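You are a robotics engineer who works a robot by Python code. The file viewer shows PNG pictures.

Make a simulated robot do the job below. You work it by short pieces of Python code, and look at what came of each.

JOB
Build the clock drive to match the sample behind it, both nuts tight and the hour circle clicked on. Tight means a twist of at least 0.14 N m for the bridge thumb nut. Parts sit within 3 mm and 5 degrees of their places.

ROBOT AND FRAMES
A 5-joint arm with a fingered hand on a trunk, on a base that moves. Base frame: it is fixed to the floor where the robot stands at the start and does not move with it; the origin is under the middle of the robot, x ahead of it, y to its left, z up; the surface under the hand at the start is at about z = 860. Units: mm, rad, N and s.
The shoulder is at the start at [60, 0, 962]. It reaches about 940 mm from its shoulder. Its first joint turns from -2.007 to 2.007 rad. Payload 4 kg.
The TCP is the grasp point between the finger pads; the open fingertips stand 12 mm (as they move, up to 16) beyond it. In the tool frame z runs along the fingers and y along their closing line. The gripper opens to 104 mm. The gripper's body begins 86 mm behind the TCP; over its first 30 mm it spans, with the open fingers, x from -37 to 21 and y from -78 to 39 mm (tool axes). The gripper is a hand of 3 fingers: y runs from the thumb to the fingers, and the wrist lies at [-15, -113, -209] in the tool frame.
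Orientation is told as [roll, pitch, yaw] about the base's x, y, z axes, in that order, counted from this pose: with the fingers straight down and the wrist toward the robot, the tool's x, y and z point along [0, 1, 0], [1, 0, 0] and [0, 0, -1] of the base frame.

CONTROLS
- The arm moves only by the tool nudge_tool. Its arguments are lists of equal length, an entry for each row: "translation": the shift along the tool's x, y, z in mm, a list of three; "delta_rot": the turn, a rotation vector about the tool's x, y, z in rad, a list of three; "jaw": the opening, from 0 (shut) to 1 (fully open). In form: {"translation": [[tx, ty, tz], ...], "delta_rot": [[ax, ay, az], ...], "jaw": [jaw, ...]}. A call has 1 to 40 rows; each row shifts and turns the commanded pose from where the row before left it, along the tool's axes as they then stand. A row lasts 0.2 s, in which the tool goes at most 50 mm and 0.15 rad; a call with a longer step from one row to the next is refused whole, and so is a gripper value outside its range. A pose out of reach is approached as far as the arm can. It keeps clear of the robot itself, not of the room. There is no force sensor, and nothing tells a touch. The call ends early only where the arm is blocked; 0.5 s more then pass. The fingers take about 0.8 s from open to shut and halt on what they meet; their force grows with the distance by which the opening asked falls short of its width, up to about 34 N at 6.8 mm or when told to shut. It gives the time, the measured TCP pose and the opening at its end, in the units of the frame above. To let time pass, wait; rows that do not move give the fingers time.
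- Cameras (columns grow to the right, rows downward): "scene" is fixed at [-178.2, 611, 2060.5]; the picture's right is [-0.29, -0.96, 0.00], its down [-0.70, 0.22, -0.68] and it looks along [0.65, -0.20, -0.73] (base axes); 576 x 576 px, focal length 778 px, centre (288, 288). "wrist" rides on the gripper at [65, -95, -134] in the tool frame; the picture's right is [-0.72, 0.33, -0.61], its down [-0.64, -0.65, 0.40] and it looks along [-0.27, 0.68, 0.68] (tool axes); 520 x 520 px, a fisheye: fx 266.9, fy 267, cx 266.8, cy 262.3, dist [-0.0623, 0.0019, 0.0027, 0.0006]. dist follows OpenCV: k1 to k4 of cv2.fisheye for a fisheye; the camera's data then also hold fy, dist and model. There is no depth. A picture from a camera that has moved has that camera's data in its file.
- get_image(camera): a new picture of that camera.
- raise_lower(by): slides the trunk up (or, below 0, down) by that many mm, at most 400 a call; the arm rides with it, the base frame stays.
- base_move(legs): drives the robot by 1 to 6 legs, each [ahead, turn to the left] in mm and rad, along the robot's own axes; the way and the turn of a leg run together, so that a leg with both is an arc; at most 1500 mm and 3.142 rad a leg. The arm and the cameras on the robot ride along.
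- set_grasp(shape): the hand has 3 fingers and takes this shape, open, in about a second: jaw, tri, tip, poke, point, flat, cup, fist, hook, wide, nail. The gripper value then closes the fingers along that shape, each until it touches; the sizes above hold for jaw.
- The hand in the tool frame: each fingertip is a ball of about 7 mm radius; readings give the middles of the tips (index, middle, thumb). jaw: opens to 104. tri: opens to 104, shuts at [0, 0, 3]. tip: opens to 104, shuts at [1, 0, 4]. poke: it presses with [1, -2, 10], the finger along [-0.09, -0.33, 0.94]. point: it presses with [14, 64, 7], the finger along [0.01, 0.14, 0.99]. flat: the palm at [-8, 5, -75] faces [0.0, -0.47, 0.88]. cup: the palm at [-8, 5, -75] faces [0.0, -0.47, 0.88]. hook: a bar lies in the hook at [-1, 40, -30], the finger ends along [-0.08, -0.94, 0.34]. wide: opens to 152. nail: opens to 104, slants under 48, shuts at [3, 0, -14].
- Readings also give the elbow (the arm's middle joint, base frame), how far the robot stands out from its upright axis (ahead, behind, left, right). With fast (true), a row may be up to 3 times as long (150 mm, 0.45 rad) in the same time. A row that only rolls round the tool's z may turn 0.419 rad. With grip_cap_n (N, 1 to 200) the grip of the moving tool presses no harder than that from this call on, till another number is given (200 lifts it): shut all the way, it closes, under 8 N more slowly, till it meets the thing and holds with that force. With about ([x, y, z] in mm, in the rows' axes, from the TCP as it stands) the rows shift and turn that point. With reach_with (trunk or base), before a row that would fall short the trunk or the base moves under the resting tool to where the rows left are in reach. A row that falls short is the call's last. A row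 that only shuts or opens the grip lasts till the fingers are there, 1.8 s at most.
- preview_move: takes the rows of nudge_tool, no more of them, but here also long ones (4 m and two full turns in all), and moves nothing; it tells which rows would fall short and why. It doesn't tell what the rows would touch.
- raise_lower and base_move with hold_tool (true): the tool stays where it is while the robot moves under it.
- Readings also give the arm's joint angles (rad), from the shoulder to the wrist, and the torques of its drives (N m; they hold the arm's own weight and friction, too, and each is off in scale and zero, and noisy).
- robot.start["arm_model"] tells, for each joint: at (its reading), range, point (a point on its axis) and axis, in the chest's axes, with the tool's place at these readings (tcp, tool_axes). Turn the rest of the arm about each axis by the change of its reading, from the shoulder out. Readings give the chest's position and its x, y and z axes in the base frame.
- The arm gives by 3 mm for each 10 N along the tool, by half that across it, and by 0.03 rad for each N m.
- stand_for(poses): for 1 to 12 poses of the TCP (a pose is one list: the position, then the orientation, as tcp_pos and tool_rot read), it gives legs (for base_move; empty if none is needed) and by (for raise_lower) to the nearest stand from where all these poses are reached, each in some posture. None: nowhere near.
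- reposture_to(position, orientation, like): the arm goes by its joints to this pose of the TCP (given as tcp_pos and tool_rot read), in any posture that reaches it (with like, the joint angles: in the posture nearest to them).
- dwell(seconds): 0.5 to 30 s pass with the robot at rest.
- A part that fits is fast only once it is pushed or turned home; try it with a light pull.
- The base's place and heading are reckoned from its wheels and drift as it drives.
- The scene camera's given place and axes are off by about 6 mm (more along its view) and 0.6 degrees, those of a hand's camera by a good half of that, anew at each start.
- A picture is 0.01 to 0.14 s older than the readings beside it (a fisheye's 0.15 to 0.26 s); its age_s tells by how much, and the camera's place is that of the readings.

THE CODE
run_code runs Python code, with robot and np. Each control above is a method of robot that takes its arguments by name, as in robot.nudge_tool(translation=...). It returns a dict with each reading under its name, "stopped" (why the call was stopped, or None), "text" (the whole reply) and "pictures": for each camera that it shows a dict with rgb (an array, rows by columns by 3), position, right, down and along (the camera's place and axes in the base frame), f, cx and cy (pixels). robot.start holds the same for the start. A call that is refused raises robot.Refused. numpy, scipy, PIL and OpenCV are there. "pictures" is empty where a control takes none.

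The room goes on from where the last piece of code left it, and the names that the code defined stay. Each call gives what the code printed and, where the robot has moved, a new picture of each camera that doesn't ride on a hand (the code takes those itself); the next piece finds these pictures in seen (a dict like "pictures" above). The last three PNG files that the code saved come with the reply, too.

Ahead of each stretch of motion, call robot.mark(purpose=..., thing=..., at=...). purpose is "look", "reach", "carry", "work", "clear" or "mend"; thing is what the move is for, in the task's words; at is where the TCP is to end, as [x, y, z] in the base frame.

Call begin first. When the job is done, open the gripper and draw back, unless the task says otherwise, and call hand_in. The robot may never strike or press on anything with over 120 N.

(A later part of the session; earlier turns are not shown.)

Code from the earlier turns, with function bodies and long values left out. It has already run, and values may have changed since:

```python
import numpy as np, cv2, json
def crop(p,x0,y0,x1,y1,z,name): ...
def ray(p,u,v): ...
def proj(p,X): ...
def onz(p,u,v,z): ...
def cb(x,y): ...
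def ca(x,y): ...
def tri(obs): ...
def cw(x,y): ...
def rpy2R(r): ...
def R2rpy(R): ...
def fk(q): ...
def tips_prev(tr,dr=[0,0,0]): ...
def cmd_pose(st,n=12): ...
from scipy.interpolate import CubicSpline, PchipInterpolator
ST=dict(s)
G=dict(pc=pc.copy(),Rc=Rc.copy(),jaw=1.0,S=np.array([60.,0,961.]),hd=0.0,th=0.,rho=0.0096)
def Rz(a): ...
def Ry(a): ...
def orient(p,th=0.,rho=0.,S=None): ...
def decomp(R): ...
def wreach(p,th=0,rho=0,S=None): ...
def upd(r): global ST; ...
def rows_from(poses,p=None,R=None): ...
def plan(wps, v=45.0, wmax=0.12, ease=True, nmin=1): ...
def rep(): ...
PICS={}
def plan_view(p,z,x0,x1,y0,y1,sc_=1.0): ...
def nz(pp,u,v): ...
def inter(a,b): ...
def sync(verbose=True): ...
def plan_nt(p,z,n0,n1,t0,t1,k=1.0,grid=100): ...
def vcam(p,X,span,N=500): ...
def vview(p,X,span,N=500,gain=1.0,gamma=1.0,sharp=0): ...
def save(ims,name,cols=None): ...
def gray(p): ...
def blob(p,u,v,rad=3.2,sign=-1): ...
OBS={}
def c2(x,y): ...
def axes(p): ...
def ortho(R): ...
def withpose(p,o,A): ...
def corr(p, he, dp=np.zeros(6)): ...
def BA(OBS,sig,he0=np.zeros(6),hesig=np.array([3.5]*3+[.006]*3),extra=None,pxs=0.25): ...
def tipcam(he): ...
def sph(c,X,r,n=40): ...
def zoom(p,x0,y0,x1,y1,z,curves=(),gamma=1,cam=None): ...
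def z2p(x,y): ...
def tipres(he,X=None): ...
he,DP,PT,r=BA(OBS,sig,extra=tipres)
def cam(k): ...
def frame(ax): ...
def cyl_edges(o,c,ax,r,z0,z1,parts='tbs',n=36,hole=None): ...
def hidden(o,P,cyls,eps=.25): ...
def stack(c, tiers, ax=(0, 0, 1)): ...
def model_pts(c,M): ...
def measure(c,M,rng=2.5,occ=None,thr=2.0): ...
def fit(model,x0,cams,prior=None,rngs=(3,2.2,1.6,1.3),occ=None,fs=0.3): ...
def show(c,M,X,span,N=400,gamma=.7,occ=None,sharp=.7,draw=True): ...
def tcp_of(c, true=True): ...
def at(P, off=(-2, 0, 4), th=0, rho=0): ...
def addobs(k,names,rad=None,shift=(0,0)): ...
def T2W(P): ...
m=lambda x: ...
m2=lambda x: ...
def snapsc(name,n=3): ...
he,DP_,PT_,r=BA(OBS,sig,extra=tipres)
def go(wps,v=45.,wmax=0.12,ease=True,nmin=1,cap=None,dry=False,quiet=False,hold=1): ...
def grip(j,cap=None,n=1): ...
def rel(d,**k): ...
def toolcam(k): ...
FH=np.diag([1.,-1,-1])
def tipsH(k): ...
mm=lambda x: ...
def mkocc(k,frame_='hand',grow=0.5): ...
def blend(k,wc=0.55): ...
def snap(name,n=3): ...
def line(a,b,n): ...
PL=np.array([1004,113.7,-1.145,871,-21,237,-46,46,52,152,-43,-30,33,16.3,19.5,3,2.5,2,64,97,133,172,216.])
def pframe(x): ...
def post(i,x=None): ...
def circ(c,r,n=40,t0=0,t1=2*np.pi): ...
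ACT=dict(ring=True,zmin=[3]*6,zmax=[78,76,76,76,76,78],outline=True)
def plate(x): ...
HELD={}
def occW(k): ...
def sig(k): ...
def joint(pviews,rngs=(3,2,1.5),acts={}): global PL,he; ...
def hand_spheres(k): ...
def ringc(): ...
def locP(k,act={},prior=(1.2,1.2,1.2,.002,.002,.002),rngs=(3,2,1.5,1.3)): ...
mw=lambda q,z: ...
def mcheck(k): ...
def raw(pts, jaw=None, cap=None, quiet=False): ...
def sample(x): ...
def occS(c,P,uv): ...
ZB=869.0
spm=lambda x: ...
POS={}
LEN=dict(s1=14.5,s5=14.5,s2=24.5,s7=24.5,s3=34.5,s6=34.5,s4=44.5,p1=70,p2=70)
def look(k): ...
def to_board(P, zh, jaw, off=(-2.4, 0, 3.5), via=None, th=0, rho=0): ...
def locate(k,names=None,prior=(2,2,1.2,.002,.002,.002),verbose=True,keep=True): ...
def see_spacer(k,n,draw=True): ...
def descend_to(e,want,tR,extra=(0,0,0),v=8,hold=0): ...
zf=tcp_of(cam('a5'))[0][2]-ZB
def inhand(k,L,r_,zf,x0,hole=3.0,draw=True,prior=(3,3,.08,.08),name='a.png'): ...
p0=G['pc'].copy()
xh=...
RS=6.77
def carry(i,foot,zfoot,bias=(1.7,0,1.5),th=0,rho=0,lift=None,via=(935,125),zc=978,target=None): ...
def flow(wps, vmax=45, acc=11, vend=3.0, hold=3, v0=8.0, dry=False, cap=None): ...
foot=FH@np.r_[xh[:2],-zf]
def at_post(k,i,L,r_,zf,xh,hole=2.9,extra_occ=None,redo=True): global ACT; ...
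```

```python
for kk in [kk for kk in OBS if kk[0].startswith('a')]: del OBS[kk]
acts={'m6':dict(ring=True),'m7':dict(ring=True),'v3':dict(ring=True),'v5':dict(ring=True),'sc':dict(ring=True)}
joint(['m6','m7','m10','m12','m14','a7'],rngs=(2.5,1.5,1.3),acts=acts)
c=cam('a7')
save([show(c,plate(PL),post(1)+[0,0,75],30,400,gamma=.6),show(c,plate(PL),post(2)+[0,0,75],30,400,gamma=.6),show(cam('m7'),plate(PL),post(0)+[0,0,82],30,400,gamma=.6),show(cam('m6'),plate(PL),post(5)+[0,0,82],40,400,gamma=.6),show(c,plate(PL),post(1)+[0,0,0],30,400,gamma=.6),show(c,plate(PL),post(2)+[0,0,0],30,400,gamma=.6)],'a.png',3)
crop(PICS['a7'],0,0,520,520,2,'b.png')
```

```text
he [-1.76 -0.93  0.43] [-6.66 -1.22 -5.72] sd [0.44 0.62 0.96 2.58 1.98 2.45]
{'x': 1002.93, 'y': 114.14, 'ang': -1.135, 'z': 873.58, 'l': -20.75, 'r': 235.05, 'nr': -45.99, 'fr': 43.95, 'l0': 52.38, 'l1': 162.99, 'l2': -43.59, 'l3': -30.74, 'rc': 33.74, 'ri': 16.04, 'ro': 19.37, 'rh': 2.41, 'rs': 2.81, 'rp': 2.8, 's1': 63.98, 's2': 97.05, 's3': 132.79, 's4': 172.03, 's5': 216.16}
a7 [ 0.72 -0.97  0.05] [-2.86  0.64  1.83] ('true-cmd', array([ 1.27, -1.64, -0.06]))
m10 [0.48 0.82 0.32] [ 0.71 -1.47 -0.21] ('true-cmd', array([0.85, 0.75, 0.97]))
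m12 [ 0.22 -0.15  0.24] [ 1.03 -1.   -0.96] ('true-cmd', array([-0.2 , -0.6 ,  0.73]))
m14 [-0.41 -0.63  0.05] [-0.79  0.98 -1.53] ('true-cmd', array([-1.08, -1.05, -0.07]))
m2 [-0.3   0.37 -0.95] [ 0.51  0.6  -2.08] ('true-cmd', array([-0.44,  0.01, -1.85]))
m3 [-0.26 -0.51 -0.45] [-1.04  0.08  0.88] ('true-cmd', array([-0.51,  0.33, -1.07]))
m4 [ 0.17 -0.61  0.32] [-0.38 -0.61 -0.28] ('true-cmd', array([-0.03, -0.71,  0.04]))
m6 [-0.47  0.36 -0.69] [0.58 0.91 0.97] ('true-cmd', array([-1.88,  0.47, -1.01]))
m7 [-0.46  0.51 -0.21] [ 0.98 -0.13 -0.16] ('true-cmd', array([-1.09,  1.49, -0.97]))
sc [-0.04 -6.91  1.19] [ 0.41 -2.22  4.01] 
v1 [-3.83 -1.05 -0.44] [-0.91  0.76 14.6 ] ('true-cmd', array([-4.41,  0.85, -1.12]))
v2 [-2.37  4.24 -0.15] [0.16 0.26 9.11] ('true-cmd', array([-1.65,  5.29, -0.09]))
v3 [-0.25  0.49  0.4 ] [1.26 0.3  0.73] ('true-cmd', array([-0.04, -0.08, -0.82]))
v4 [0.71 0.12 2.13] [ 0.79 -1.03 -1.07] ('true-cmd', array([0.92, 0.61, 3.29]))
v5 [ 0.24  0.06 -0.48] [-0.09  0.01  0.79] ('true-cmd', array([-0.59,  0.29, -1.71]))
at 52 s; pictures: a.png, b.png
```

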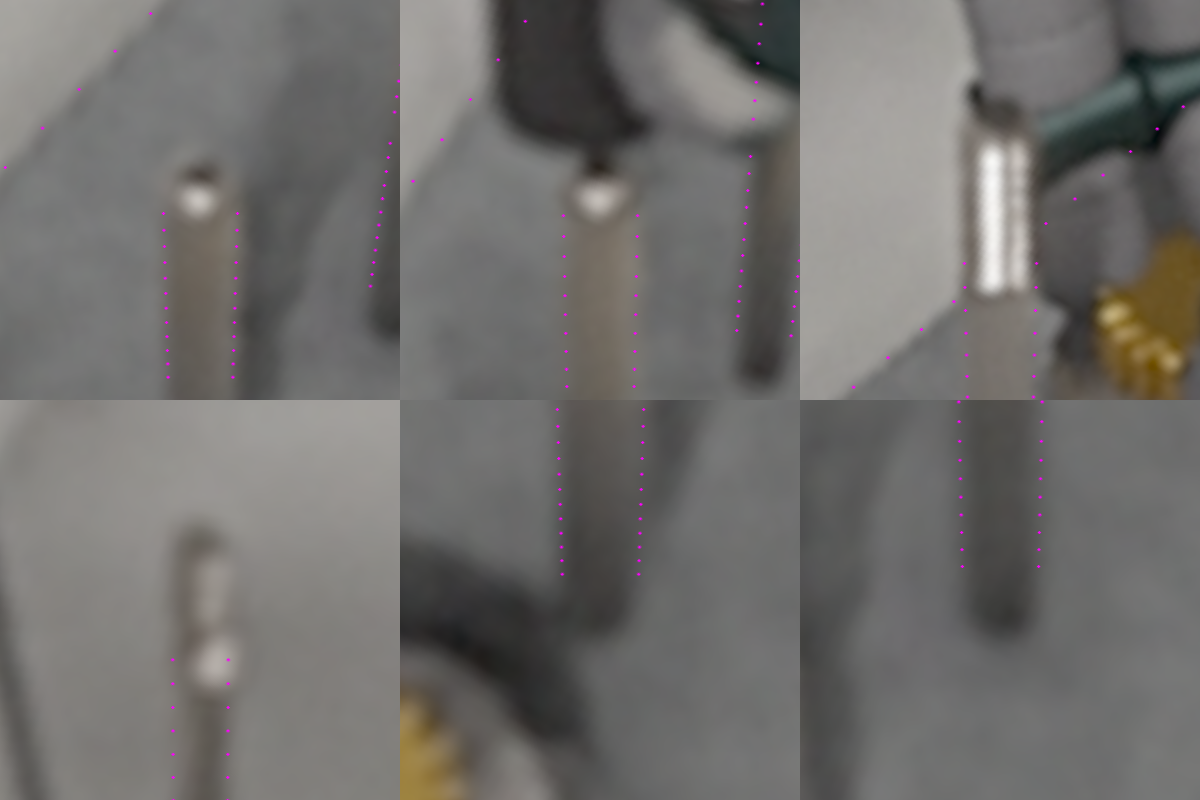

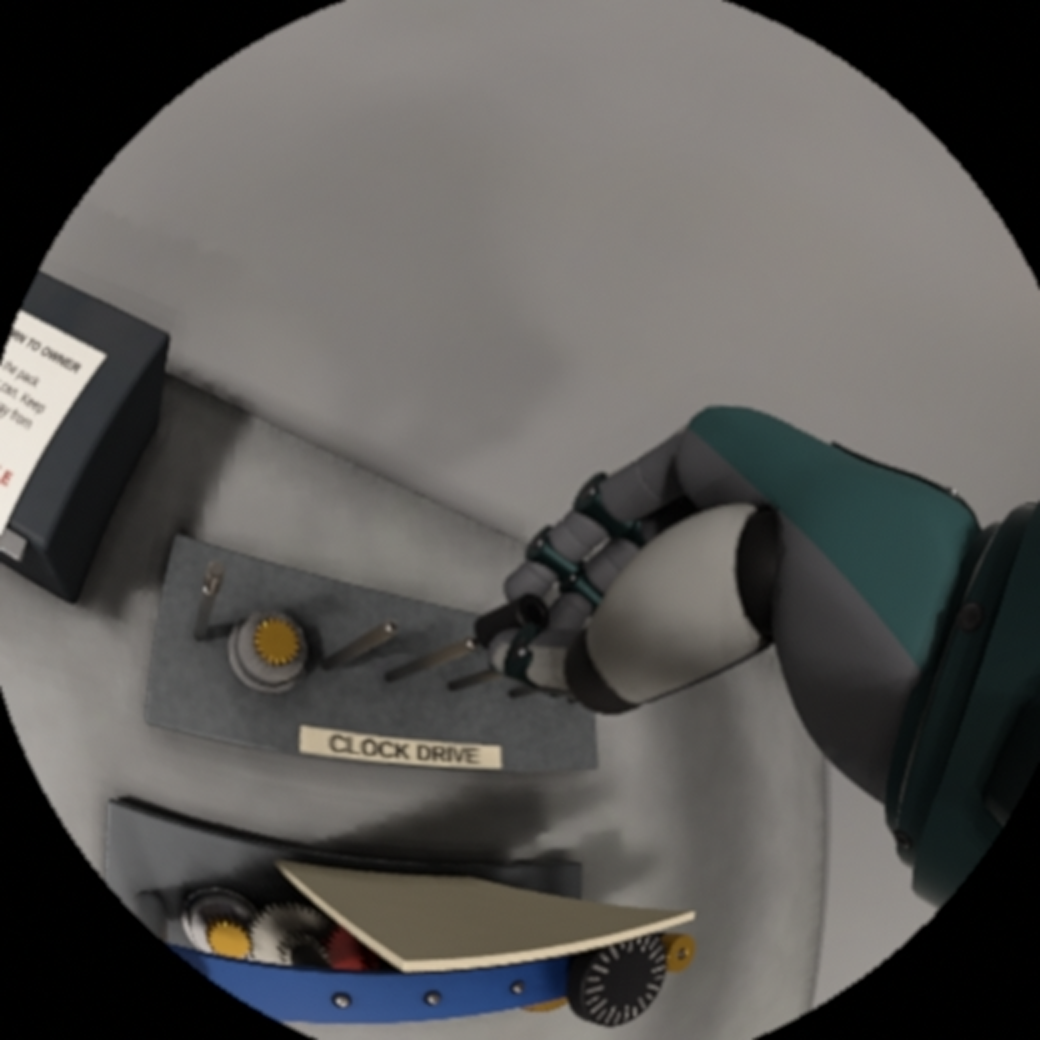

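```python
def refit_board():
    global ZB
    r_=[]
    for n in ('s3','s4','s1'):
        x,sd,rms,k=fit(lambda x:stack([x[0],x[1],x[2]],[(6.6,0,LEN[n],'tbs')]),[*POS[n],ZB],[cam(k) for k in('v5','v3','sc','m2','m4')],rngs=(2,1.6,1.3));r_.append(x[2]);POS[n]=x[:2]
    print(r_)
refit_board()
print(PT['nut1'],PT['br6'],PT['green'])
locate('a5',keep=False)
for kk in [kk for kk in OBS if kk[0].startswith('a')]: del OBS[kk]
zf=tcp_of(cam('a5'))[0][2]-ZB;print(zf)
xh,md=inhand('a6',24.6,RS,zf,xh,hole=2.9,draw=False);xh2,md=inhand('a7',24.6,RS,zf,xh,hole=2.9,prior=(.6,.6,.03,.03))
c=cam('a7');tp,tR=tcp_of(c)
for x_ in (xh,xh2): print(tp+tR@FH@np.r_[x_[:2],-zf]-post(2))
```

```text
[np.float64(871.4743770752299), np.float64(870.533462161626), np.float64(869.1983490889852)]
[602.91 582.03 882.83] [768.26 479.51 885.06] [691.13 436.68 897.64]
br3 [0.  0.2]; br4 [0.1 0.2]; br6 [-1.5  1.5]; green [-0.8  0.2]; nut1 [0.1 0.1]; nut2 [-0.9 -0.8]; 
 a5 dp [-0.98 -0.45  0.25] [-2.06 -0.7   2.16] rms 0.4705754765276095 true-cmd [-1.19 -0.57  0.65]
21.7735728001893
a6 foot xy(hand) [ 1.11 -3.23] tilt deg [-0.13 -3.29] sd [0.11 0.15] rms 0.33 65
a7 foot xy(hand) [ 1.85 -3.42] tilt deg [-1.77 -2.86] sd [0.14 0.19] rms 0.39 63
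[ 3.03 -1.8  85.34]
[ 3.26 -1.07 85.34]
at 52 s; pictures: a.png
```

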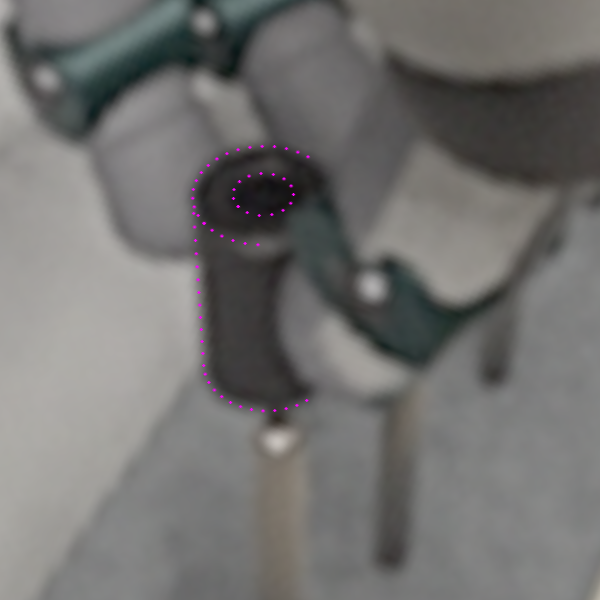

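```python
ZB=869.8;zf=21.0
p0=G['pc'].copy();d=np.array([-2.4,.6,-5.5])
raw([p0+d*[.6,.6,.35],p0+d*[1,1,.7],p0+d]+[p0+d]*3)
e,f,xh2=at_post('a8',2,24.6,RS,zf,xh2)
```

```text
t 52.8 tcp [1039.7, 25.1, 976.7] err [-0.3 -0.6  1.4] rot err [-2.  0.  2.] w 9.5 chest z 1135.5 tq [0.79, -25.15, -0.23, -6.82, -0.1, -0.82, -0.04]
[[7.5, 13.4, 4.2], [-10.9, 9.3, 3.2], [0.2, -10.6, 3.2]]
a8 foot xy(hand) [ 2.19 -2.95] tilt deg [-1.44 -2.19] sd [0.14 0.17] rms 0.37 64
a8 dp [ 0.43 -0.   -0.63] [-1.9   0.83  3.52] sd [0.4  0.26 0.37] rms 0.29 256 true-cmd [ 0.35 -0.21  0.24]
foot - post [-0.51  1.36] foot z 954.4870421373864
at 53 s; pictures: scene, a.png
```

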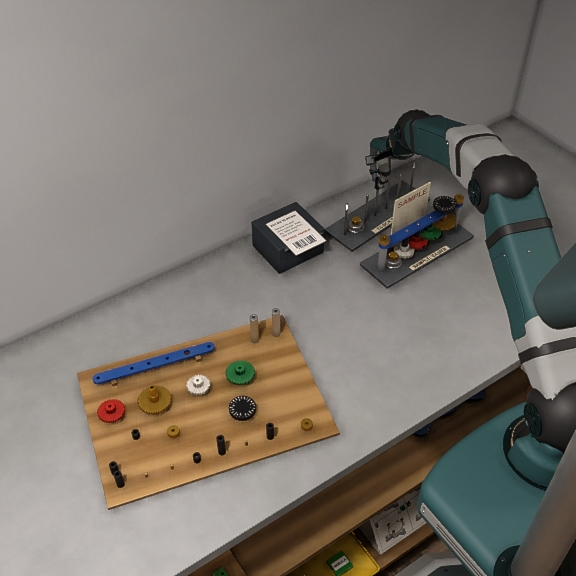

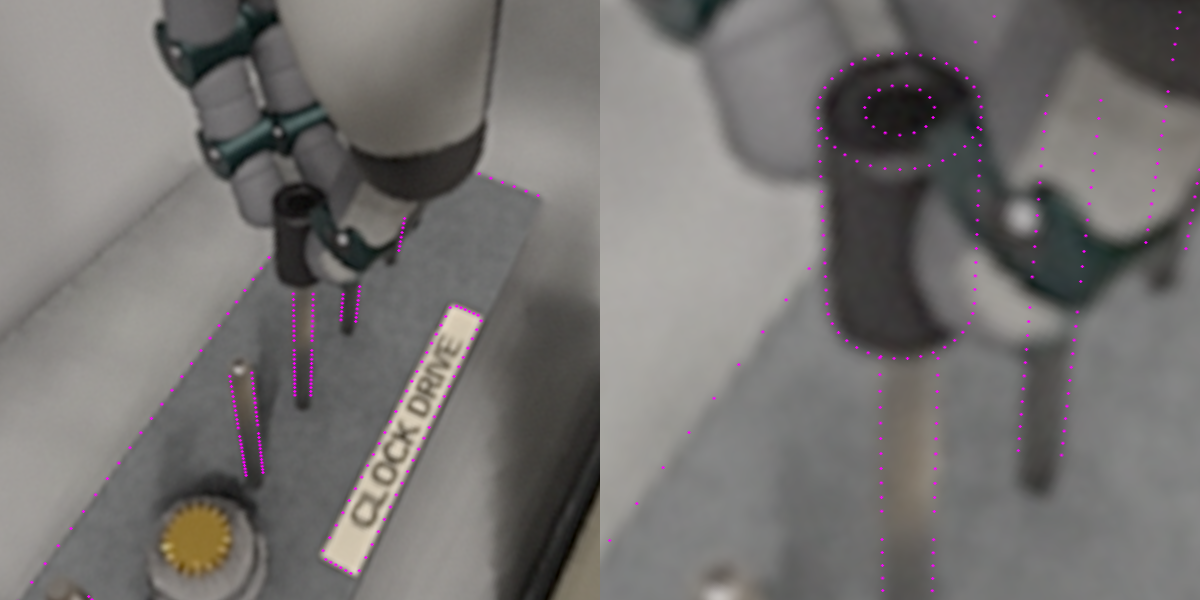

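```python
p0=G['pc'].copy()
raw([p0+[.2,-1.2,0],p0+[.3,-1.9,-.5],p0+[.3,-2.4,-1.2],p0+[.3,-2.5,-2.5],p0+[.3,-2.2,-4.5],p0+[.3,-1.7,-7],p0+[.3,-1.5,-10]]+[p0+[.3,-1.5,-12]]*4)
e,f,xh3=at_post('a9',2,24.6,RS,zf,xh2)
```

```text
t 55.1 tcp [1040.1, 23.9, 963.7] err [-0.2 -0.3  0.4] rot err [ 1. -1.  0.] w 9.9 chest z 1135.5 tq [0.56, -25.85, -0.34, -6.93, -0.13, -0.95, -0.03]
[[7.5, 13.4, 4.2], [-10.9, 9.3, 3.2], [0.6, -10.8, 2.8]]
a9 foot xy(hand) [ 1.47 -2.68] tilt deg [ 1.04 -3.18] sd [0.13 0.2 ] rms 0.37 63
a9 dp [1.15 0.31 0.17] [ 0.56 -0.02  0.09] sd [0.22 0.2  0.25] rms 0.32 230 true-cmd [0.93 0.41 0.52]
foot - post [ 0.06 -0.15] foot z 942.7788071393728
at 55 s; pictures: scene, a.png
```

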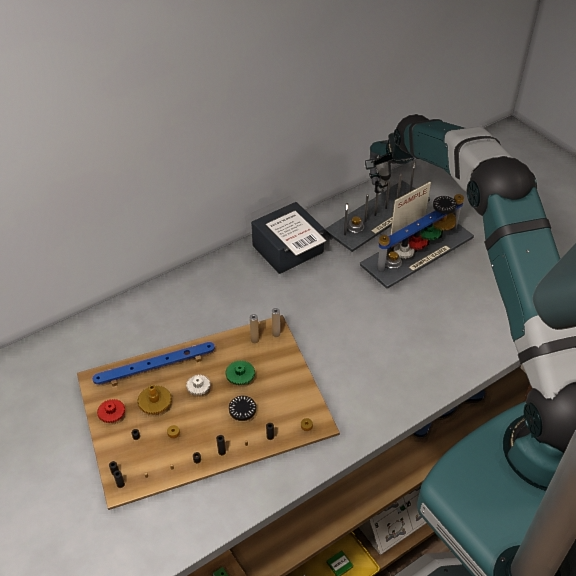

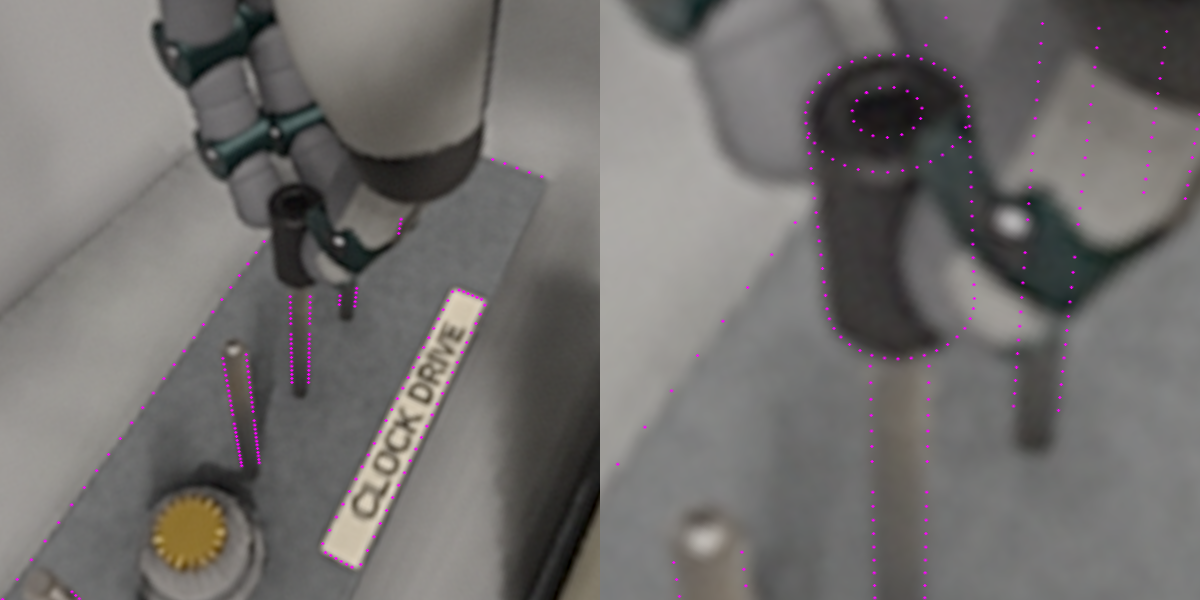

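```python
def slide_release(zt,jaw=0.2,zup=985,thing='',v=14):
    p0=G['pc'].copy();j=G['jaw']
    if zt<p0[2]: flow([[p0[0],p0[1],zt,G['th'],G['rho'],j]],vmax=v,v0=5,acc=5,vend=4,hold=0)
    robot.mark(purpose='clear',thing=thing,at=[p0[0],p0[1],zup])
    grip(jaw)
    flow([[p0[0],p0[1],zup,G['th'],G['rho'],jaw]],vmax=30,vend=10,hold=1)
slide_release(922,thing='24.5 mm spacer')
look('a10');M=locP('a10');c=cam('a10')
save([show(c,M+stack(post(2),[(RS,0,24.6)]),post(2)+[0,0,30],130,700,occ=occW('a10'))],'a.png')
```

```text
t 56.4 tcp [1039.2, 24.5, 921.6] err [-1.1  0.3 -0.4] rot err [ 1. -1.  0.] w 10.5 chest z 1135.5 tq [0.72, -25.91, -0.23, -6.39, -0.11, -0.8, -0.04]
grip t 57.6 w 20.9 [[5.7, 17.2, 4.9], [-10.8, 16.9, 4.4], [0.9, -18.2, 2.6]]
t 59.1 tcp [1041.2, 23.9, 986.3] err [ 0.9 -0.3  1.3] rot err [ 3. -1.  0.] w 21.3 chest z 1135.5 tq [0.68, -25.87, -0.12, -6.73, -0.1, -0.92, -0.02]
a10 dp [2.21 0.57 0.16] [-1.64  0.63  0.03] sd [0.31 0.29 0.31] rms 0.29 247 true-cmd [ 1.78  0.44 -0.41]
at 59 s; pictures: scene, a.png
```

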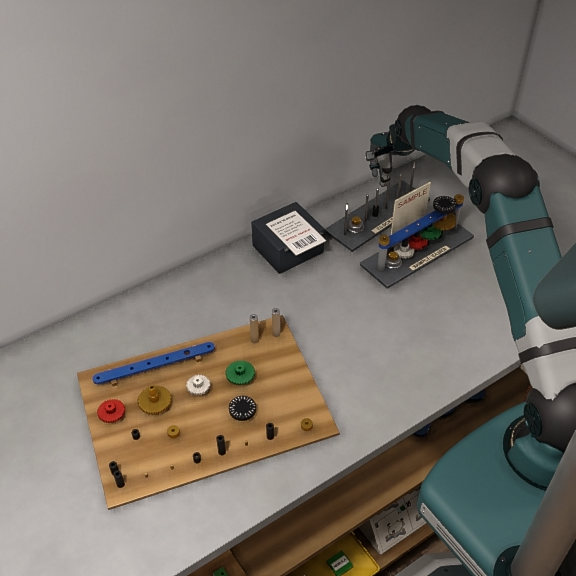

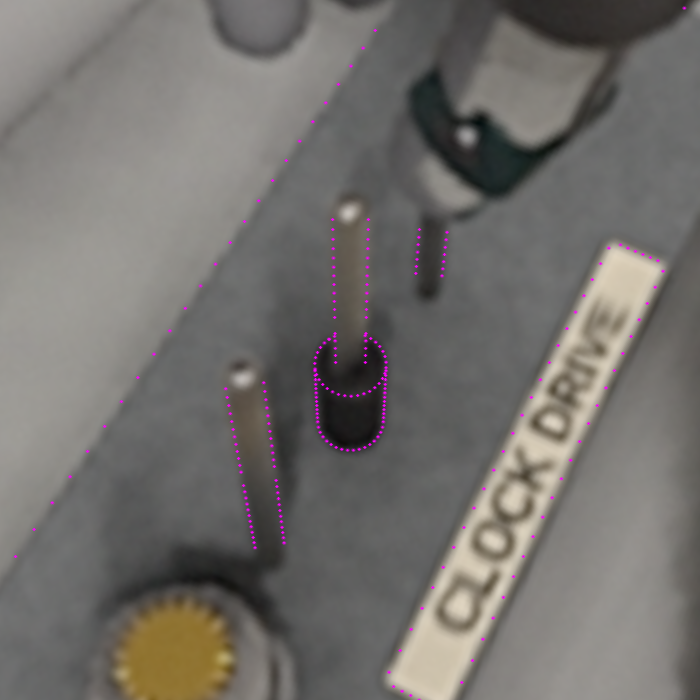

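```python
ACT['zmin'][2]=30
LEN.update(s1=14.6,s5=14.6,s2=24.6,s7=24.6,s3=34.6,s6=34.6,s4=44.6)
BL=0.0018
def correct(k,dxy,dz=0.,hold=3,recentre=False,dead=0.45,jaw=None,after=()):
    # move the real hand by dxy, allowing for the first joint's play
    p0=G['pc'].copy();tp,_=tcp_of(cam(k));rv=p0[:2]-G['S'][:2];r=np.linalg.norm(rv);ur=rv/r;ut=np.array([-ur[1],ur[0]]);b=BL*r
    et=np.clip((tp[:2]-PICS[k]['pc'][:2])@ut,-b,b);dt=np.array(dxy)@ut;dr=np.array(dxy)@ur
    ct=(et+dt+np.sign(dt)*b*.85) if abs(dt)>dead else 0.
    cr=dr*.85 if abs(dr)>dead*.8 else 0.
    big=max(abs(dt),abs(dr));fr=[.6,.88,1] if big<3 else [.4,.72,.9,.97,1]
    if ct==0 and cr==0: fr=[1] if dz else []
    pts=[p0+np.r_[f*(ct*ut+cr*ur),dz*(i+1)/len(fr)] for i,f in enumerate(fr)]
    last=pts[-1] if pts else p0
    cen=np.r_[((et+dt if ct else et)-ct)*ut,0]
    for i,z in enumerate(after): pts.append(last+cen*min(1,(i+1)/3)*(1 if recentre else 0)+[0,0,z])
    if not pts: return
    print('correct: tang %.2f (cmd %.2f) rad %.2f'%(dt,ct,dr))
    return raw(pts+[pts[-1]]*hold,jaw=jaw)
def to_part(P,ztcp,jaw,off=(0.8,1.0),th=0,rho=0,via=(935,135),zclear=None):
    tgt=at([P[0],P[1],ztcp],(*off,0),th,rho);p0=G['pc'];via=np.array(via,float);u=tgt[:2]-via;u/=np.linalg.norm(u);w_=via-p0[:2];w_/=np.linalg.norm(w_)
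    zc=zclear or max(ztcp+32,935)
    wps=[[*(p0[:2]+w_*35),max(p0[2],990),G['th'],G['rho'],jaw],[*via,998,0,0,jaw],[*(tgt[:2]-u*90),max(965,zc+20),th,rho,jaw],[*(tgt[:2]-u*6),zc,th,rho,jaw],[*(tgt[:2]-u*.5),ztcp+16,th,rho,jaw],[*tgt,th,rho,jaw]]
    return flow(wps)
def see_part(k,n,md,x0=None,zref=None):
    look(k);locate(k)
    for kk in [kk for kk in OBS if kk[0]==k]: del OBS[kk]
    c=cam(k);occ=mkocc(k,'world')
    q,sd,rms,kk=fit(md,POS[n] if x0 is None else x0,[c],occ=occ,prior=[3,3],rngs=(4,3,2,1.5,1.3));tp,tR=tcp_of(c)
    e=tR.T@(np.r_[q,ZB if zref is None else zref]-tp);print(n,'now',q,'was',POS[n],sd,'rms %.2f'%rms,kk,'foot in tool',e)
    top=max(m_[4]+m_[0][2] for m_ in md(q));rr=max(m_[2] for m_ in md(q))
    save([show(c,md(q),[*q,(ZB+top)/2+4],max(80,top-ZB+35,2*rr+30),600,occ=occ)],'a.png')
    return q,e,tp,tR
def spmodel(n): return lambda x:stack([x[0],x[1],0],[(8 if n[0]=='p' else RS,ZB,ZB+LEN[n],'tbs',2.9)])
n='s3';zg=ZB+LEN[n]-3.6
robot.mark(purpose='reach',thing='34.5 mm spacer for the green gear',at=[*POS[n],zg])
to_part(POS[n],zg,0.26)
q,e,tp,tR=see_part('b1',n,spmodel(n))
```

```text
t 63.8 tcp [547.1, 417.7, 901.7] err [-1.   0.1  0.9] rot err [-2.  1. -0.] w 26.6 chest z 1135.5 tq [0.78, -16.24, -0.41, -3.55, -0.09, -0.8, -0.03]
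nut1 [-0.8  0.2]; nut2 [-0.8 -1.1]; 
 b1 dp [-0.75 -2.2   0.4 ] [ 0.43 -0.17 -0.74] rms 0.04014113741255315 true-cmd [-1.46 -1.76  0.74]
s3 now [548.47 418.75] was [548.08 418.87] [0.09 0.07] rms 0.36 93 foot in tool [ 0.28  3.43 31.74]
at 64 s; pictures: scene, a.png
```

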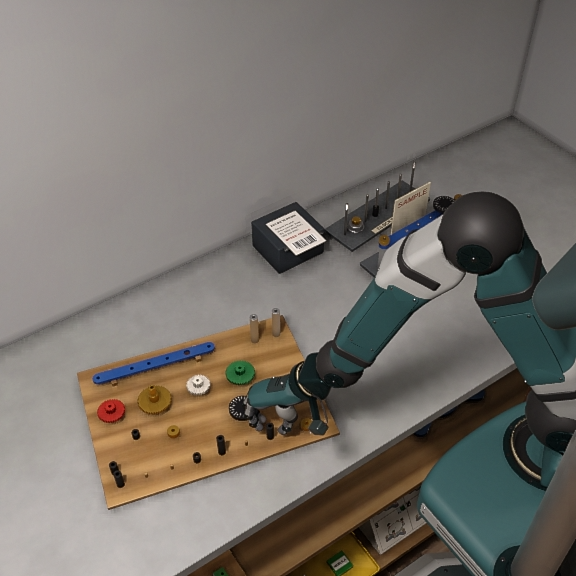

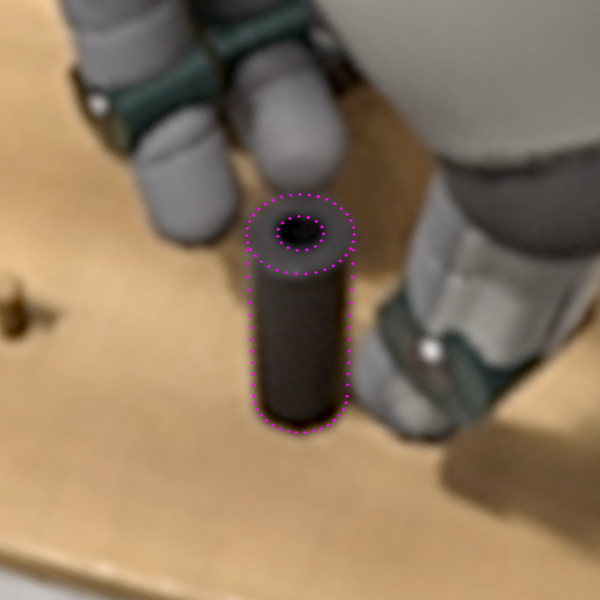

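```python
CSB=[cam(k) for k in('v5','v3','sc','m2','m3','m4')];KB=['v5','v3','sc','m2','m3','m4']
def occB(c,P,uv):
    k=c.get('key');return mkocc(k,'world',2)(c,P,uv)|(uv[:,0]>350) if k and 'st' in PICS[k] else np.zeros(len(P),bool)
def cam(k):
    c=corr(PICS[k],he,DP.get(k,np.zeros(6)));c['key']=k;return c
CSB=[cam(k) for k in KB];GP={};out=[]
gm=lambda x:stack([x[0],x[1],0],[(x[2],x[3]-6,x[3],'t'),(x[4],x[3],x[5],'t',2.9)])
for n,rw in (('white',21),('red',24),('green',27)):
    x,sd,rms,k=fit(gm,[*PT[n][:2],rw,885,9,897],CSB,occ=occB,rngs=(2.5,1.6,1.3));GP[n]=x;POS[n]=x[:2].copy();print(n,x,sd,rms);out.append(show(cam('m2'),gm(x),[*x[:2],888],80,400))
goldm=lambda x:stack([x[0],x[1],0],[(x[2],x[3]-6,x[3],'t'),(x[4],x[3],x[5],'tbs'),(x[6],x[5],x[7],'ts',2.9)])
x,sd,rms,k=fit(goldm,[*PT['gold'][:2],30,885,8.5,900,5.2,922],CSB,occ=occB,rngs=(2.5,1.6,1.3));GP['gold']=x;POS['gold']=x[:2].copy();print(x,sd,rms);out.append(show(cam('m2'),goldm(x),[*x[:2],895],80,400))
dm=lambda x:stack([x[0],x[1],0],[(x[2],x[3],x[4],'Tbs')])
x,sd,rms,k=fit(dm,[612,452.5,24.4,878,887],CSB,occ=occB,rngs=(2.5,1.6,1.3));GP['dial']=x;POS['dial']=x[:2].copy();print(x,sd,rms);out.append(show(cam('m2'),dm(x),[*x[:2],885],80,400))
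nm=lambda x:stack([x[0],x[1],0],[(x[2],ZB,x[3],'ts',x[4])])
for n in ('nut1','nut2'):
    x,sd,rms,k=fit(nm,[*PT[n][:2],10.8,882.5,2.6],CSB,occ=occB,rngs=(2.5,1.6,1.3));GP[n]=x;POS[n]=x[:2].copy();print(n,x,sd,rms)
out.append(show(cam('m4'),nm(GP['nut1']),[*POS['nut1'],878],50,400))
save(out,'a.png',3)
def bedge(x):
    u=np.array([np.cos(x[2]),np.sin(x[2]),0]);v=np.array([-u[1],u[0],0]);o=np.array([x[0],x[1],ZB])
    return [line(o+u*x[3]+v*10,o+u*x[3]+v*(x[4]-10),50),line(o+u*10+v*x[4],o+u*(x[3]-10)+v*x[4],40)]
BE,sd,rms,k=fit(bedge,[519,298,0.062,293,415],CSB,prior=[3,.01,.02,5,5],occ=occB,rngs=(4,3,2,1.3));print(BE,sd,rms,k)
ON={'s1','s3','s4','s5','s6','s7','white','red','green','gold','dial','nut1','nut2','bridge','p1','p2'}
def board_model(skip=()):
    M=bedge(BE)
    for n in sorted(ON-set(skip)):
        if n[0]=='s': M+=stack([*POS[n],0],[(6.6,ZB,ZB+LEN[n],'Tbs')])
        elif n in('white','red','green'): M+=gm(GP[n])
        elif n=='gold': M+=goldm(GP[n])
        elif n=='dial': M+=dm(GP[n])
        elif n[0]=='n': M+=nm(GP[n])
        elif n=='bridge': M+=[circ(PT['br%d'%i],5.5 if i==5 else 3,14) for i in range(1,7)]
    return M
def locB(k,skip=(),prior=(1.5,1.5,1.0,.002,.002,.002)):
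    M=board_model(skip)
    def cs_(x): c=corr(PICS[k],he,x);c['key']=k;return [c]
    best=None
    for st_ in ([0,0,0],[2,0,0],[-2,0,0],[0,2,0],[0,-2,0]):
        ms=measure(cs_(np.r_[st_,0,0,0])[0],M,3,occB);uv=proj(cs_(np.r_[st_,0,0,0])[0],np.vstack(model_pts(cs_(np.zeros(6))[0],M)))
        sc_=(ms[2]*np.exp(-.5*(np.linalg.norm(ms[0]-uv,axis=1)/1.2)**2)).sum()
        if best is None or sc_>best[0]: best=(sc_,st_)
    d0=np.r_[best[1],0,0,0.]
    d,sd,rms,n=fit(lambda x:M,d0,cs_,prior=np.array(prior)*[1,1,.5,.5,.5,.5],occ=occB,rngs=(3,2,1.5,1.3))
    DP[k]=d;print(k,'dp',d[:3],d[3:]*1e3,'sd',sd[:3],'rms %.2f'%rms,n,'true-cmd',tcp_of(cam(k))[0]-PICS[k]['pc']);return M
for k in ('a1','a3','a5','b1'): M=locB(k)
save([zoom(cam('b1'),0,0,360,520,2,model_pts(cam('b1'),M))],'b.png')
```

```text
white [686.53 518.21  21.17 884.89   9.02 896.99] [0.12 0.12 0.06 0.14 0.08 0.13] 0.36036331062669313
red [676.86 681.    23.94 884.04   8.71 895.93] [0.13 0.2  0.09 0.15 0.15 0.16] 0.3559163843124457
green [690.82 436.39  26.82 885.54   8.34 897.34] [0.18 0.12 0.08 0.24 0.1  0.25] 0.43753222969439476
[677.61 601.65  30.26 885.13   8.63 900.85   5.76 920.23] [0.08 0.12 0.1  0.11 0.06 0.15 0.08 0.15] 0.3813500690039795
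[612.44 452.71  24.41 878.58 887.61] [0.08 0.09 0.07 0.26 0.2 ] 0.333913274651358
nut1 [603.05 581.96  10.59 882.83   2.63] [0.06 0.12 0.04 0.1  0.07] 0.2632535997261404
nut2 [547.63 351.27  10.62 883.15   3.16] [0.04 0.03 0.03 0.15 0.04] 0.3015969200452907
[519.53 298.     0.06 298.11 414.7 ] [5.14 0.02 0.   5.14 0.42] 0.49130279898518614 452
a1 dp [-0.58 -2.6  -1.48] [ 5.41  2.3  -7.32] sd [0.11 0.09 0.18] rms 0.37 1112 true-cmd [-2.35 -3.24 -2.96]
a3 dp [-0.69 -1.37 -1.01] [3.34 0.43 0.88] sd [0.11 0.09 0.18] rms 0.40 1096 true-cmd [-2.36 -1.46 -1.23]
a5 dp [-1.1  -0.8  -0.71] [ 1.95 -0.79  0.89] sd [0.1  0.09 0.19] rms 0.40 1101 true-cmd [-1.28 -0.53 -0.24]
b1 dp [ 0.35 -2.38 -0.44] [4.42 2.54 0.37] sd [0.2  0.15 0.23] rms 0.38 829 true-cmd [-0.76 -1.29 -0.24]
at 64 s; pictures: a.png, b.png
```

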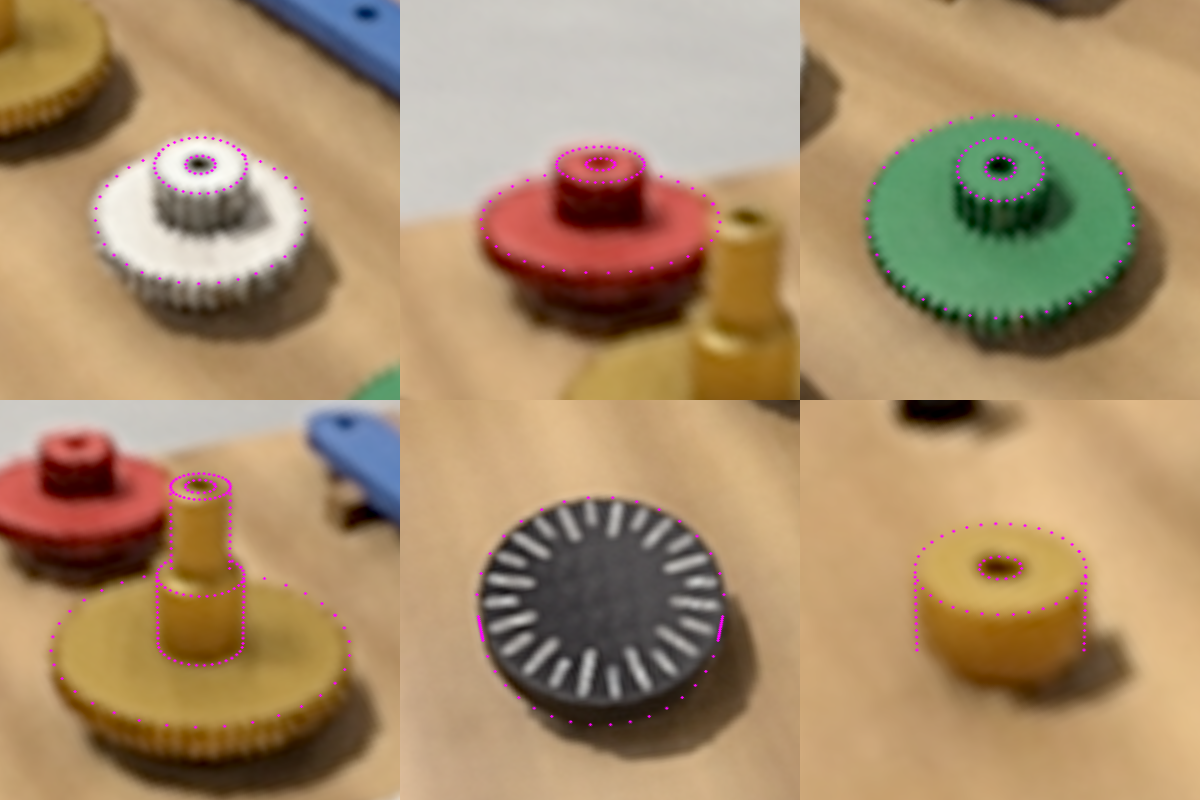

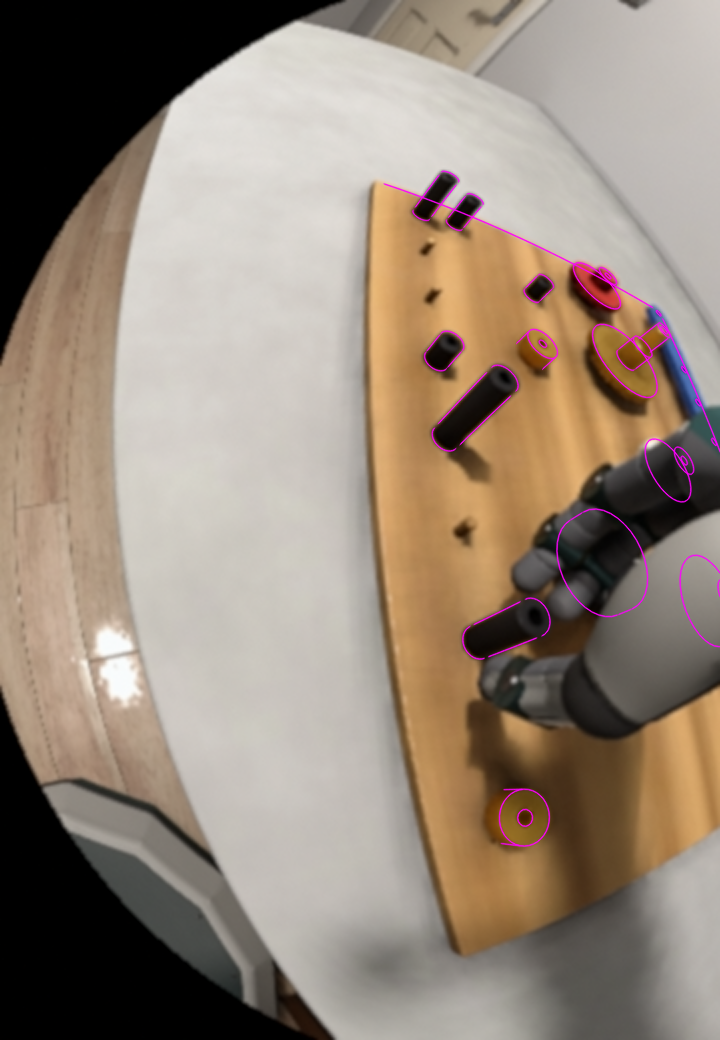

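```python
def see_part(k,n,md,x0=None,zref=None,new=True,draw=True):
    if new: look(k)
    locB(k);c=cam(k);occ=mkocc(k,'world')
    q,sd,rms,kk=fit(md,POS[n] if x0 is None else x0,[c],occ=occ,prior=[3,3],rngs=(4,3,2,1.5,1.3));tp,tR=tcp_of(c)
    e=tR.T@(np.r_[q,ZB if zref is None else zref]-tp);print(n,'now',q,'was',POS[n],sd,'rms %.2f'%rms,kk,'foot in tool',e)
    top=max(m_[4]+m_[0][2] for m_ in md(q));rr=max(m_[2] for m_ in md(q))
    if draw: save([show(c,md(q),[*q,(ZB+top)/2+4],max(80,top-ZB+35,2*rr+30),500,occ=occ)],'a.png')
    return q,e,tp,tR
q,e,tp,tR=see_part('b1',n:='s3',spmodel('s3'),new=False,draw=False)
def pinch(k,n,e,tR,want=(0.8,1.5),jaw=0.04,cap=6,dz=0,pre=None):
    d=tR@np.r_[e[0]-want[0],e[1]-want[1],0]
    if np.linalg.norm(d)>0.7 or dz: correct(k,d[:2],dz=dz,hold=0,jaw=pre)
    grip(jaw,cap=cap);raw([G['pc']]*2,quiet=True);print(ST['fingertips'])
pinch('b1','s3',e,tR)
look('b2');ON.discard('s3');locB('b2');zf=tcp_of(cam('b2'))[0][2]-ZB;print('zf',zf)
xh,md=inhand('b2',LEN['s3'],RS,zf,[.8,-2,0,0],hole=2.9)
```

```text
b1 dp [ 0.35 -2.38 -0.44] [4.42 2.54 0.37] sd [0.2  0.15 0.23] rms 0.38 829 true-cmd [-0.76 -1.29 -0.24]
s3 now [548.43 419.04] was [548.08 418.87] [0.09 0.07] rms 0.37 91 foot in tool [ 0.64  2.8  30.77]
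correct: tang -0.21 (cmd 0.00) rad 1.29
t 64.5 tcp [547.6, 418.4, 900.7] err [-1.2 -0.1 -0.1] rot err [-2.  1. -1.] w 26.6 chest z 1135.5 tq [0.62, -15.75, -0.21, -3.62, -0.08, -0.82, -0.05]
grip t 65.8 w 6.9 [[5.8, 12.4, 4.1], [-11.2, 8.5, 2.7], [-0.7, -11.8, 2.8]]
[[5.8, 11.7, 3.5], [-10.5, 8.2, 4.4], [-1.7, -13.1, 2.9]]
b2 dp [ 0.09 -2.18 -0.13] [ 2.54  1.75 -0.08] sd [0.2  0.16 0.21] rms 0.39 789 true-cmd [-0.4  -2.38 -0.16]
zf 30.835434928781638
b2 foot xy(hand) [ 1.15 -2.16] tilt deg [-0.64 -0.  ] sd [0.14 0.16] rms 0.37 73
at 66 s; pictures: scene, a.png
```

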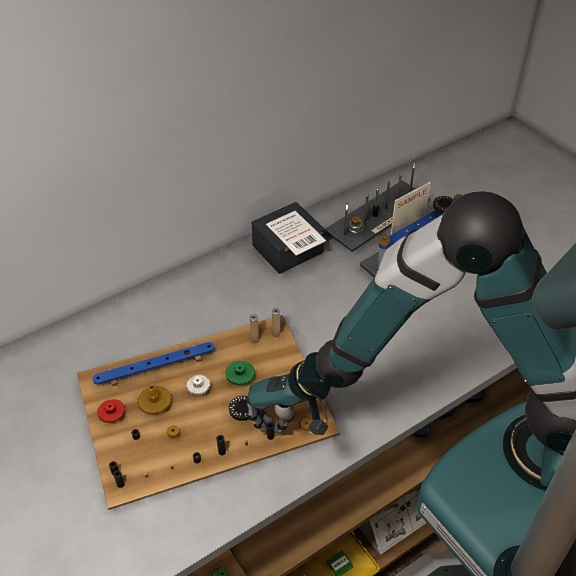

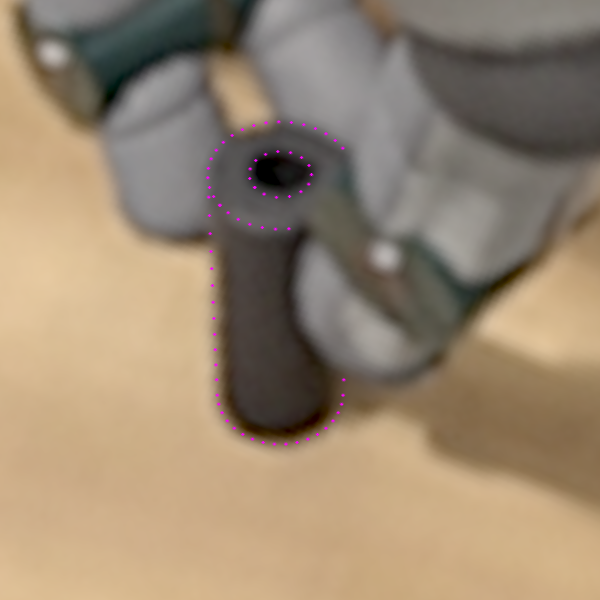

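```python
ZTIP=PL[3]+78.3
robot.mark(purpose='carry',thing='34.5 mm spacer for the green gear',at=[*post(3)[:2],925])
carry(3,FH@np.r_[xh[:2],-zf],ZTIP+5,bias=(-.5,1.0,.3),lift=22)
e,f,xh2=at_post('b3',3,LEN['s3'],RS,zf,xh)
```

```text
t 71.3 tcp [1055.8, -5.8, 989.5] err [-0.4  0.4  1.5] rot err [2. 2. 0.] w 6.5 chest z 1135.5 tq [0.77, -26.4, -0.4, -6.79, -0.09, -0.86, -0.04]
[[5.8, 11.7, 3.5], [-10.5, 8.2, 4.4], [-1.7, -13.1, 2.9]]
b3 foot xy(hand) [ 0.18 -0.86] tilt deg [ 1.89 -1.59] sd [0.13 0.15] rms 0.37 69
b3 dp [ 0.57  0.79 -0.25] [-0.16 -0.15 -0.58] sd [0.18 0.17 0.21] rms 0.27 304 true-cmd [-0.49  0.59  0.57]
foot - post [-2.39  0.73] foot z 957.7443368413469
at 71 s; pictures: scene, a.png
```

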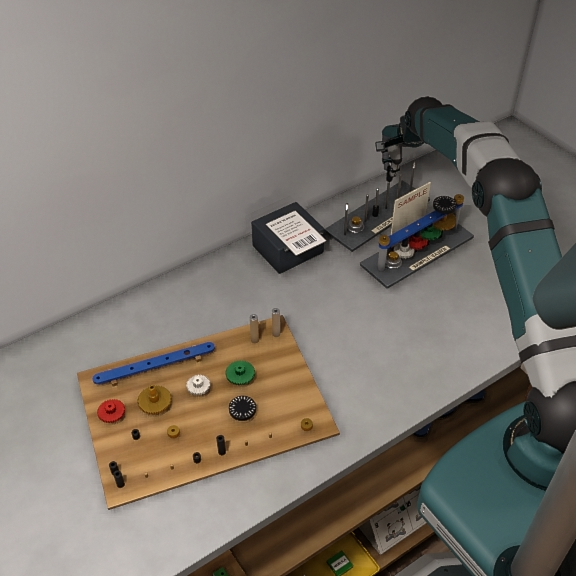

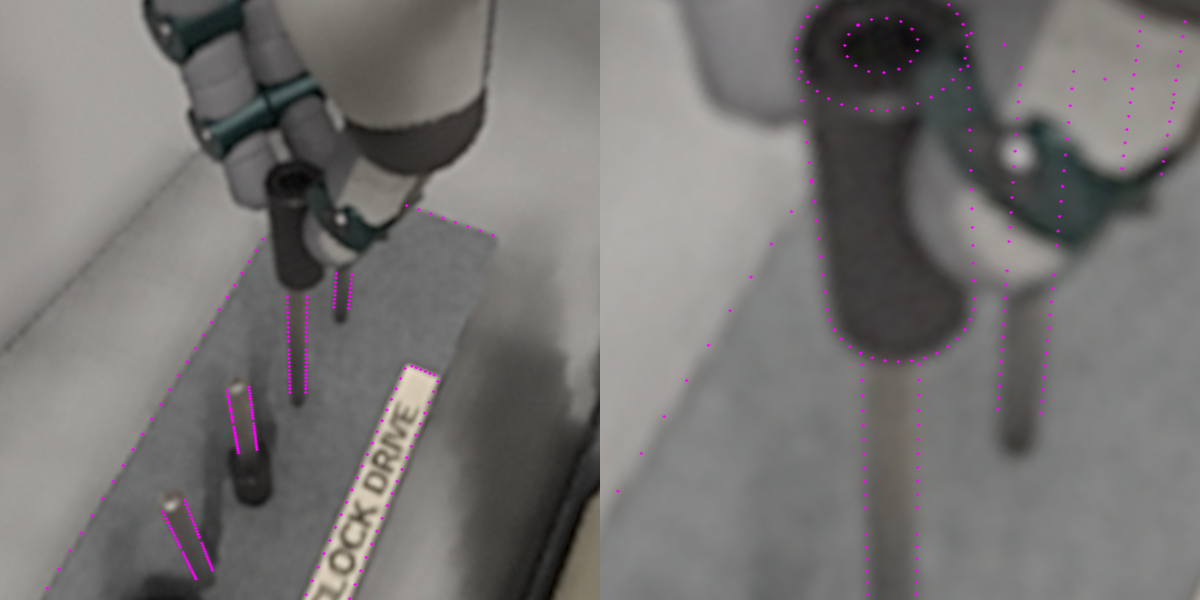

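```python
correct('b3',-e[:2],dz=-(f[2]-ZTIP-1.5))
e,f,xh2=at_post('b4',3,LEN['s3'],RS,zf,xh2)
```

```text
correct: tang -0.56 (cmd -1.17) rad 2.44
t 72.6 tcp [1056.9, -7.2, 984.5] err [-1.3  0.3  0.9] rot err [ 1.  2. -0.] w 6.5 chest z 1135.5 tq [0.84, -26.46, -0.23, -6.91, -0.07, -0.83, -0.06]
[[5.8, 11.7, 3.5], [-10.5, 8.2, 4.4], [-1.7, -13.1, 2.9]]
b4 foot xy(hand) [ 0.15 -0.83] tilt deg [ 2.1  -1.44] sd [0.12 0.14] rms 0.36 70
b4 dp [ 0.81  0.65 -0.62] [-1.25  0.27 -0.37] sd [0.18 0.26 0.22] rms 0.25 299 true-cmd [ 0.08 -0.04  0.55]
foot - post [ 0.15 -1.28] foot z 953.3653833995812
at 73 s; pictures: scene, a.png
```

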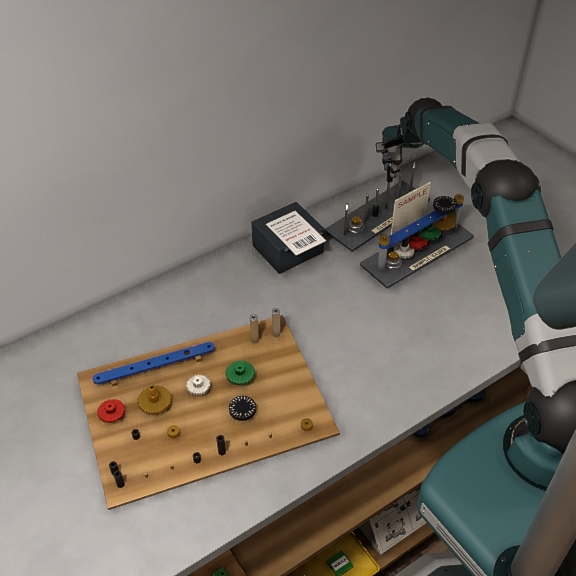

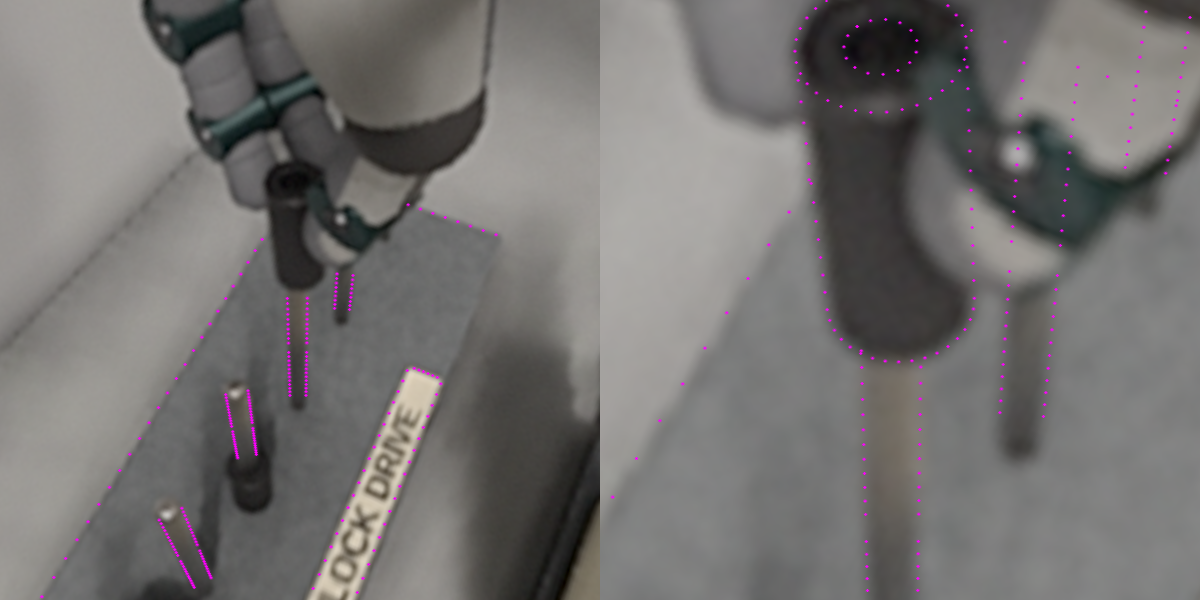

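```python
def correct(k,dxy,dz=0.,hold=3,jaw=None,after=(),kerr=0.6):
    p0=G['pc'].copy();tp,_=tcp_of(cam(k));rv=p0[:2]-G['S'][:2];r=np.linalg.norm(rv);ur=rv/r;ut=np.array([-ur[1],ur[0]]);b=BL*r
    et=np.clip((tp[:2]-PICS[k]['pc'][:2])@ut,-b,b);dt=np.array(dxy)@ut;dr=np.array(dxy)@ur
    ct=dt+kerr*et if abs(dt)>.35 else 0.
    cr=dr*.85 if abs(dr)>.35 else 0.
    big=max(abs(ct),abs(cr));fr=[.65,1] if big<1.5 else [.6,.88,1] if big<3 else [.4,.72,.9,1]
    if ct==0 and cr==0: fr=[1] if dz else []
    pts=[p0+np.r_[f*(ct*ut+cr*ur),dz*(i+1)/len(fr)] for i,f in enumerate(fr)]
    last=pts[-1] if pts else p0
    for z in after: pts.append(last+[0,0,z])
    if not pts: return
    print('correct: tang %.2f (err %.2f cmd %.2f) rad %.2f'%(dt,et,ct,dr))
    return raw(pts+[pts[-1]]*hold,jaw=jaw)
correct('b4',[-.1,1.0],dz=-.8,after=(-2,-4.5,-7.5,-10))
e,f,xh3=at_post('b5',3,LEN['s3'],RS,zf,xh2)
```

```text
correct: tang 0.99 (err -0.04 cmd 0.97) rad -0.17
t 74.5 tcp [1057.4, -7.3, 973.8] err [-0.9 -0.8  1. ] rot err [2. 2. 0.] w 6.5 chest z 1135.5 tq [0.63, -26.51, -0.29, -7.15, -0.12, -0.88, -0.04]
[[5.8, 11.7, 3.5], [-10.5, 8.2, 4.4], [-1.7, -13.1, 2.9]]
b5 foot xy(hand) [-0.75 -0.52] tilt deg [ 3.7  -2.22] sd [0.1  0.13] rms 0.33 71
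b5 dp [0.48 0.47 0.32] [-0.33  0.1  -0.47] sd [0.17 0.17 0.19] rms 0.26 285 true-cmd [0.32 0.75 0.76]
foot - post [ 0.06 -0.31] foot z 942.7697910721379
at 75 s; pictures: scene, a.png
```

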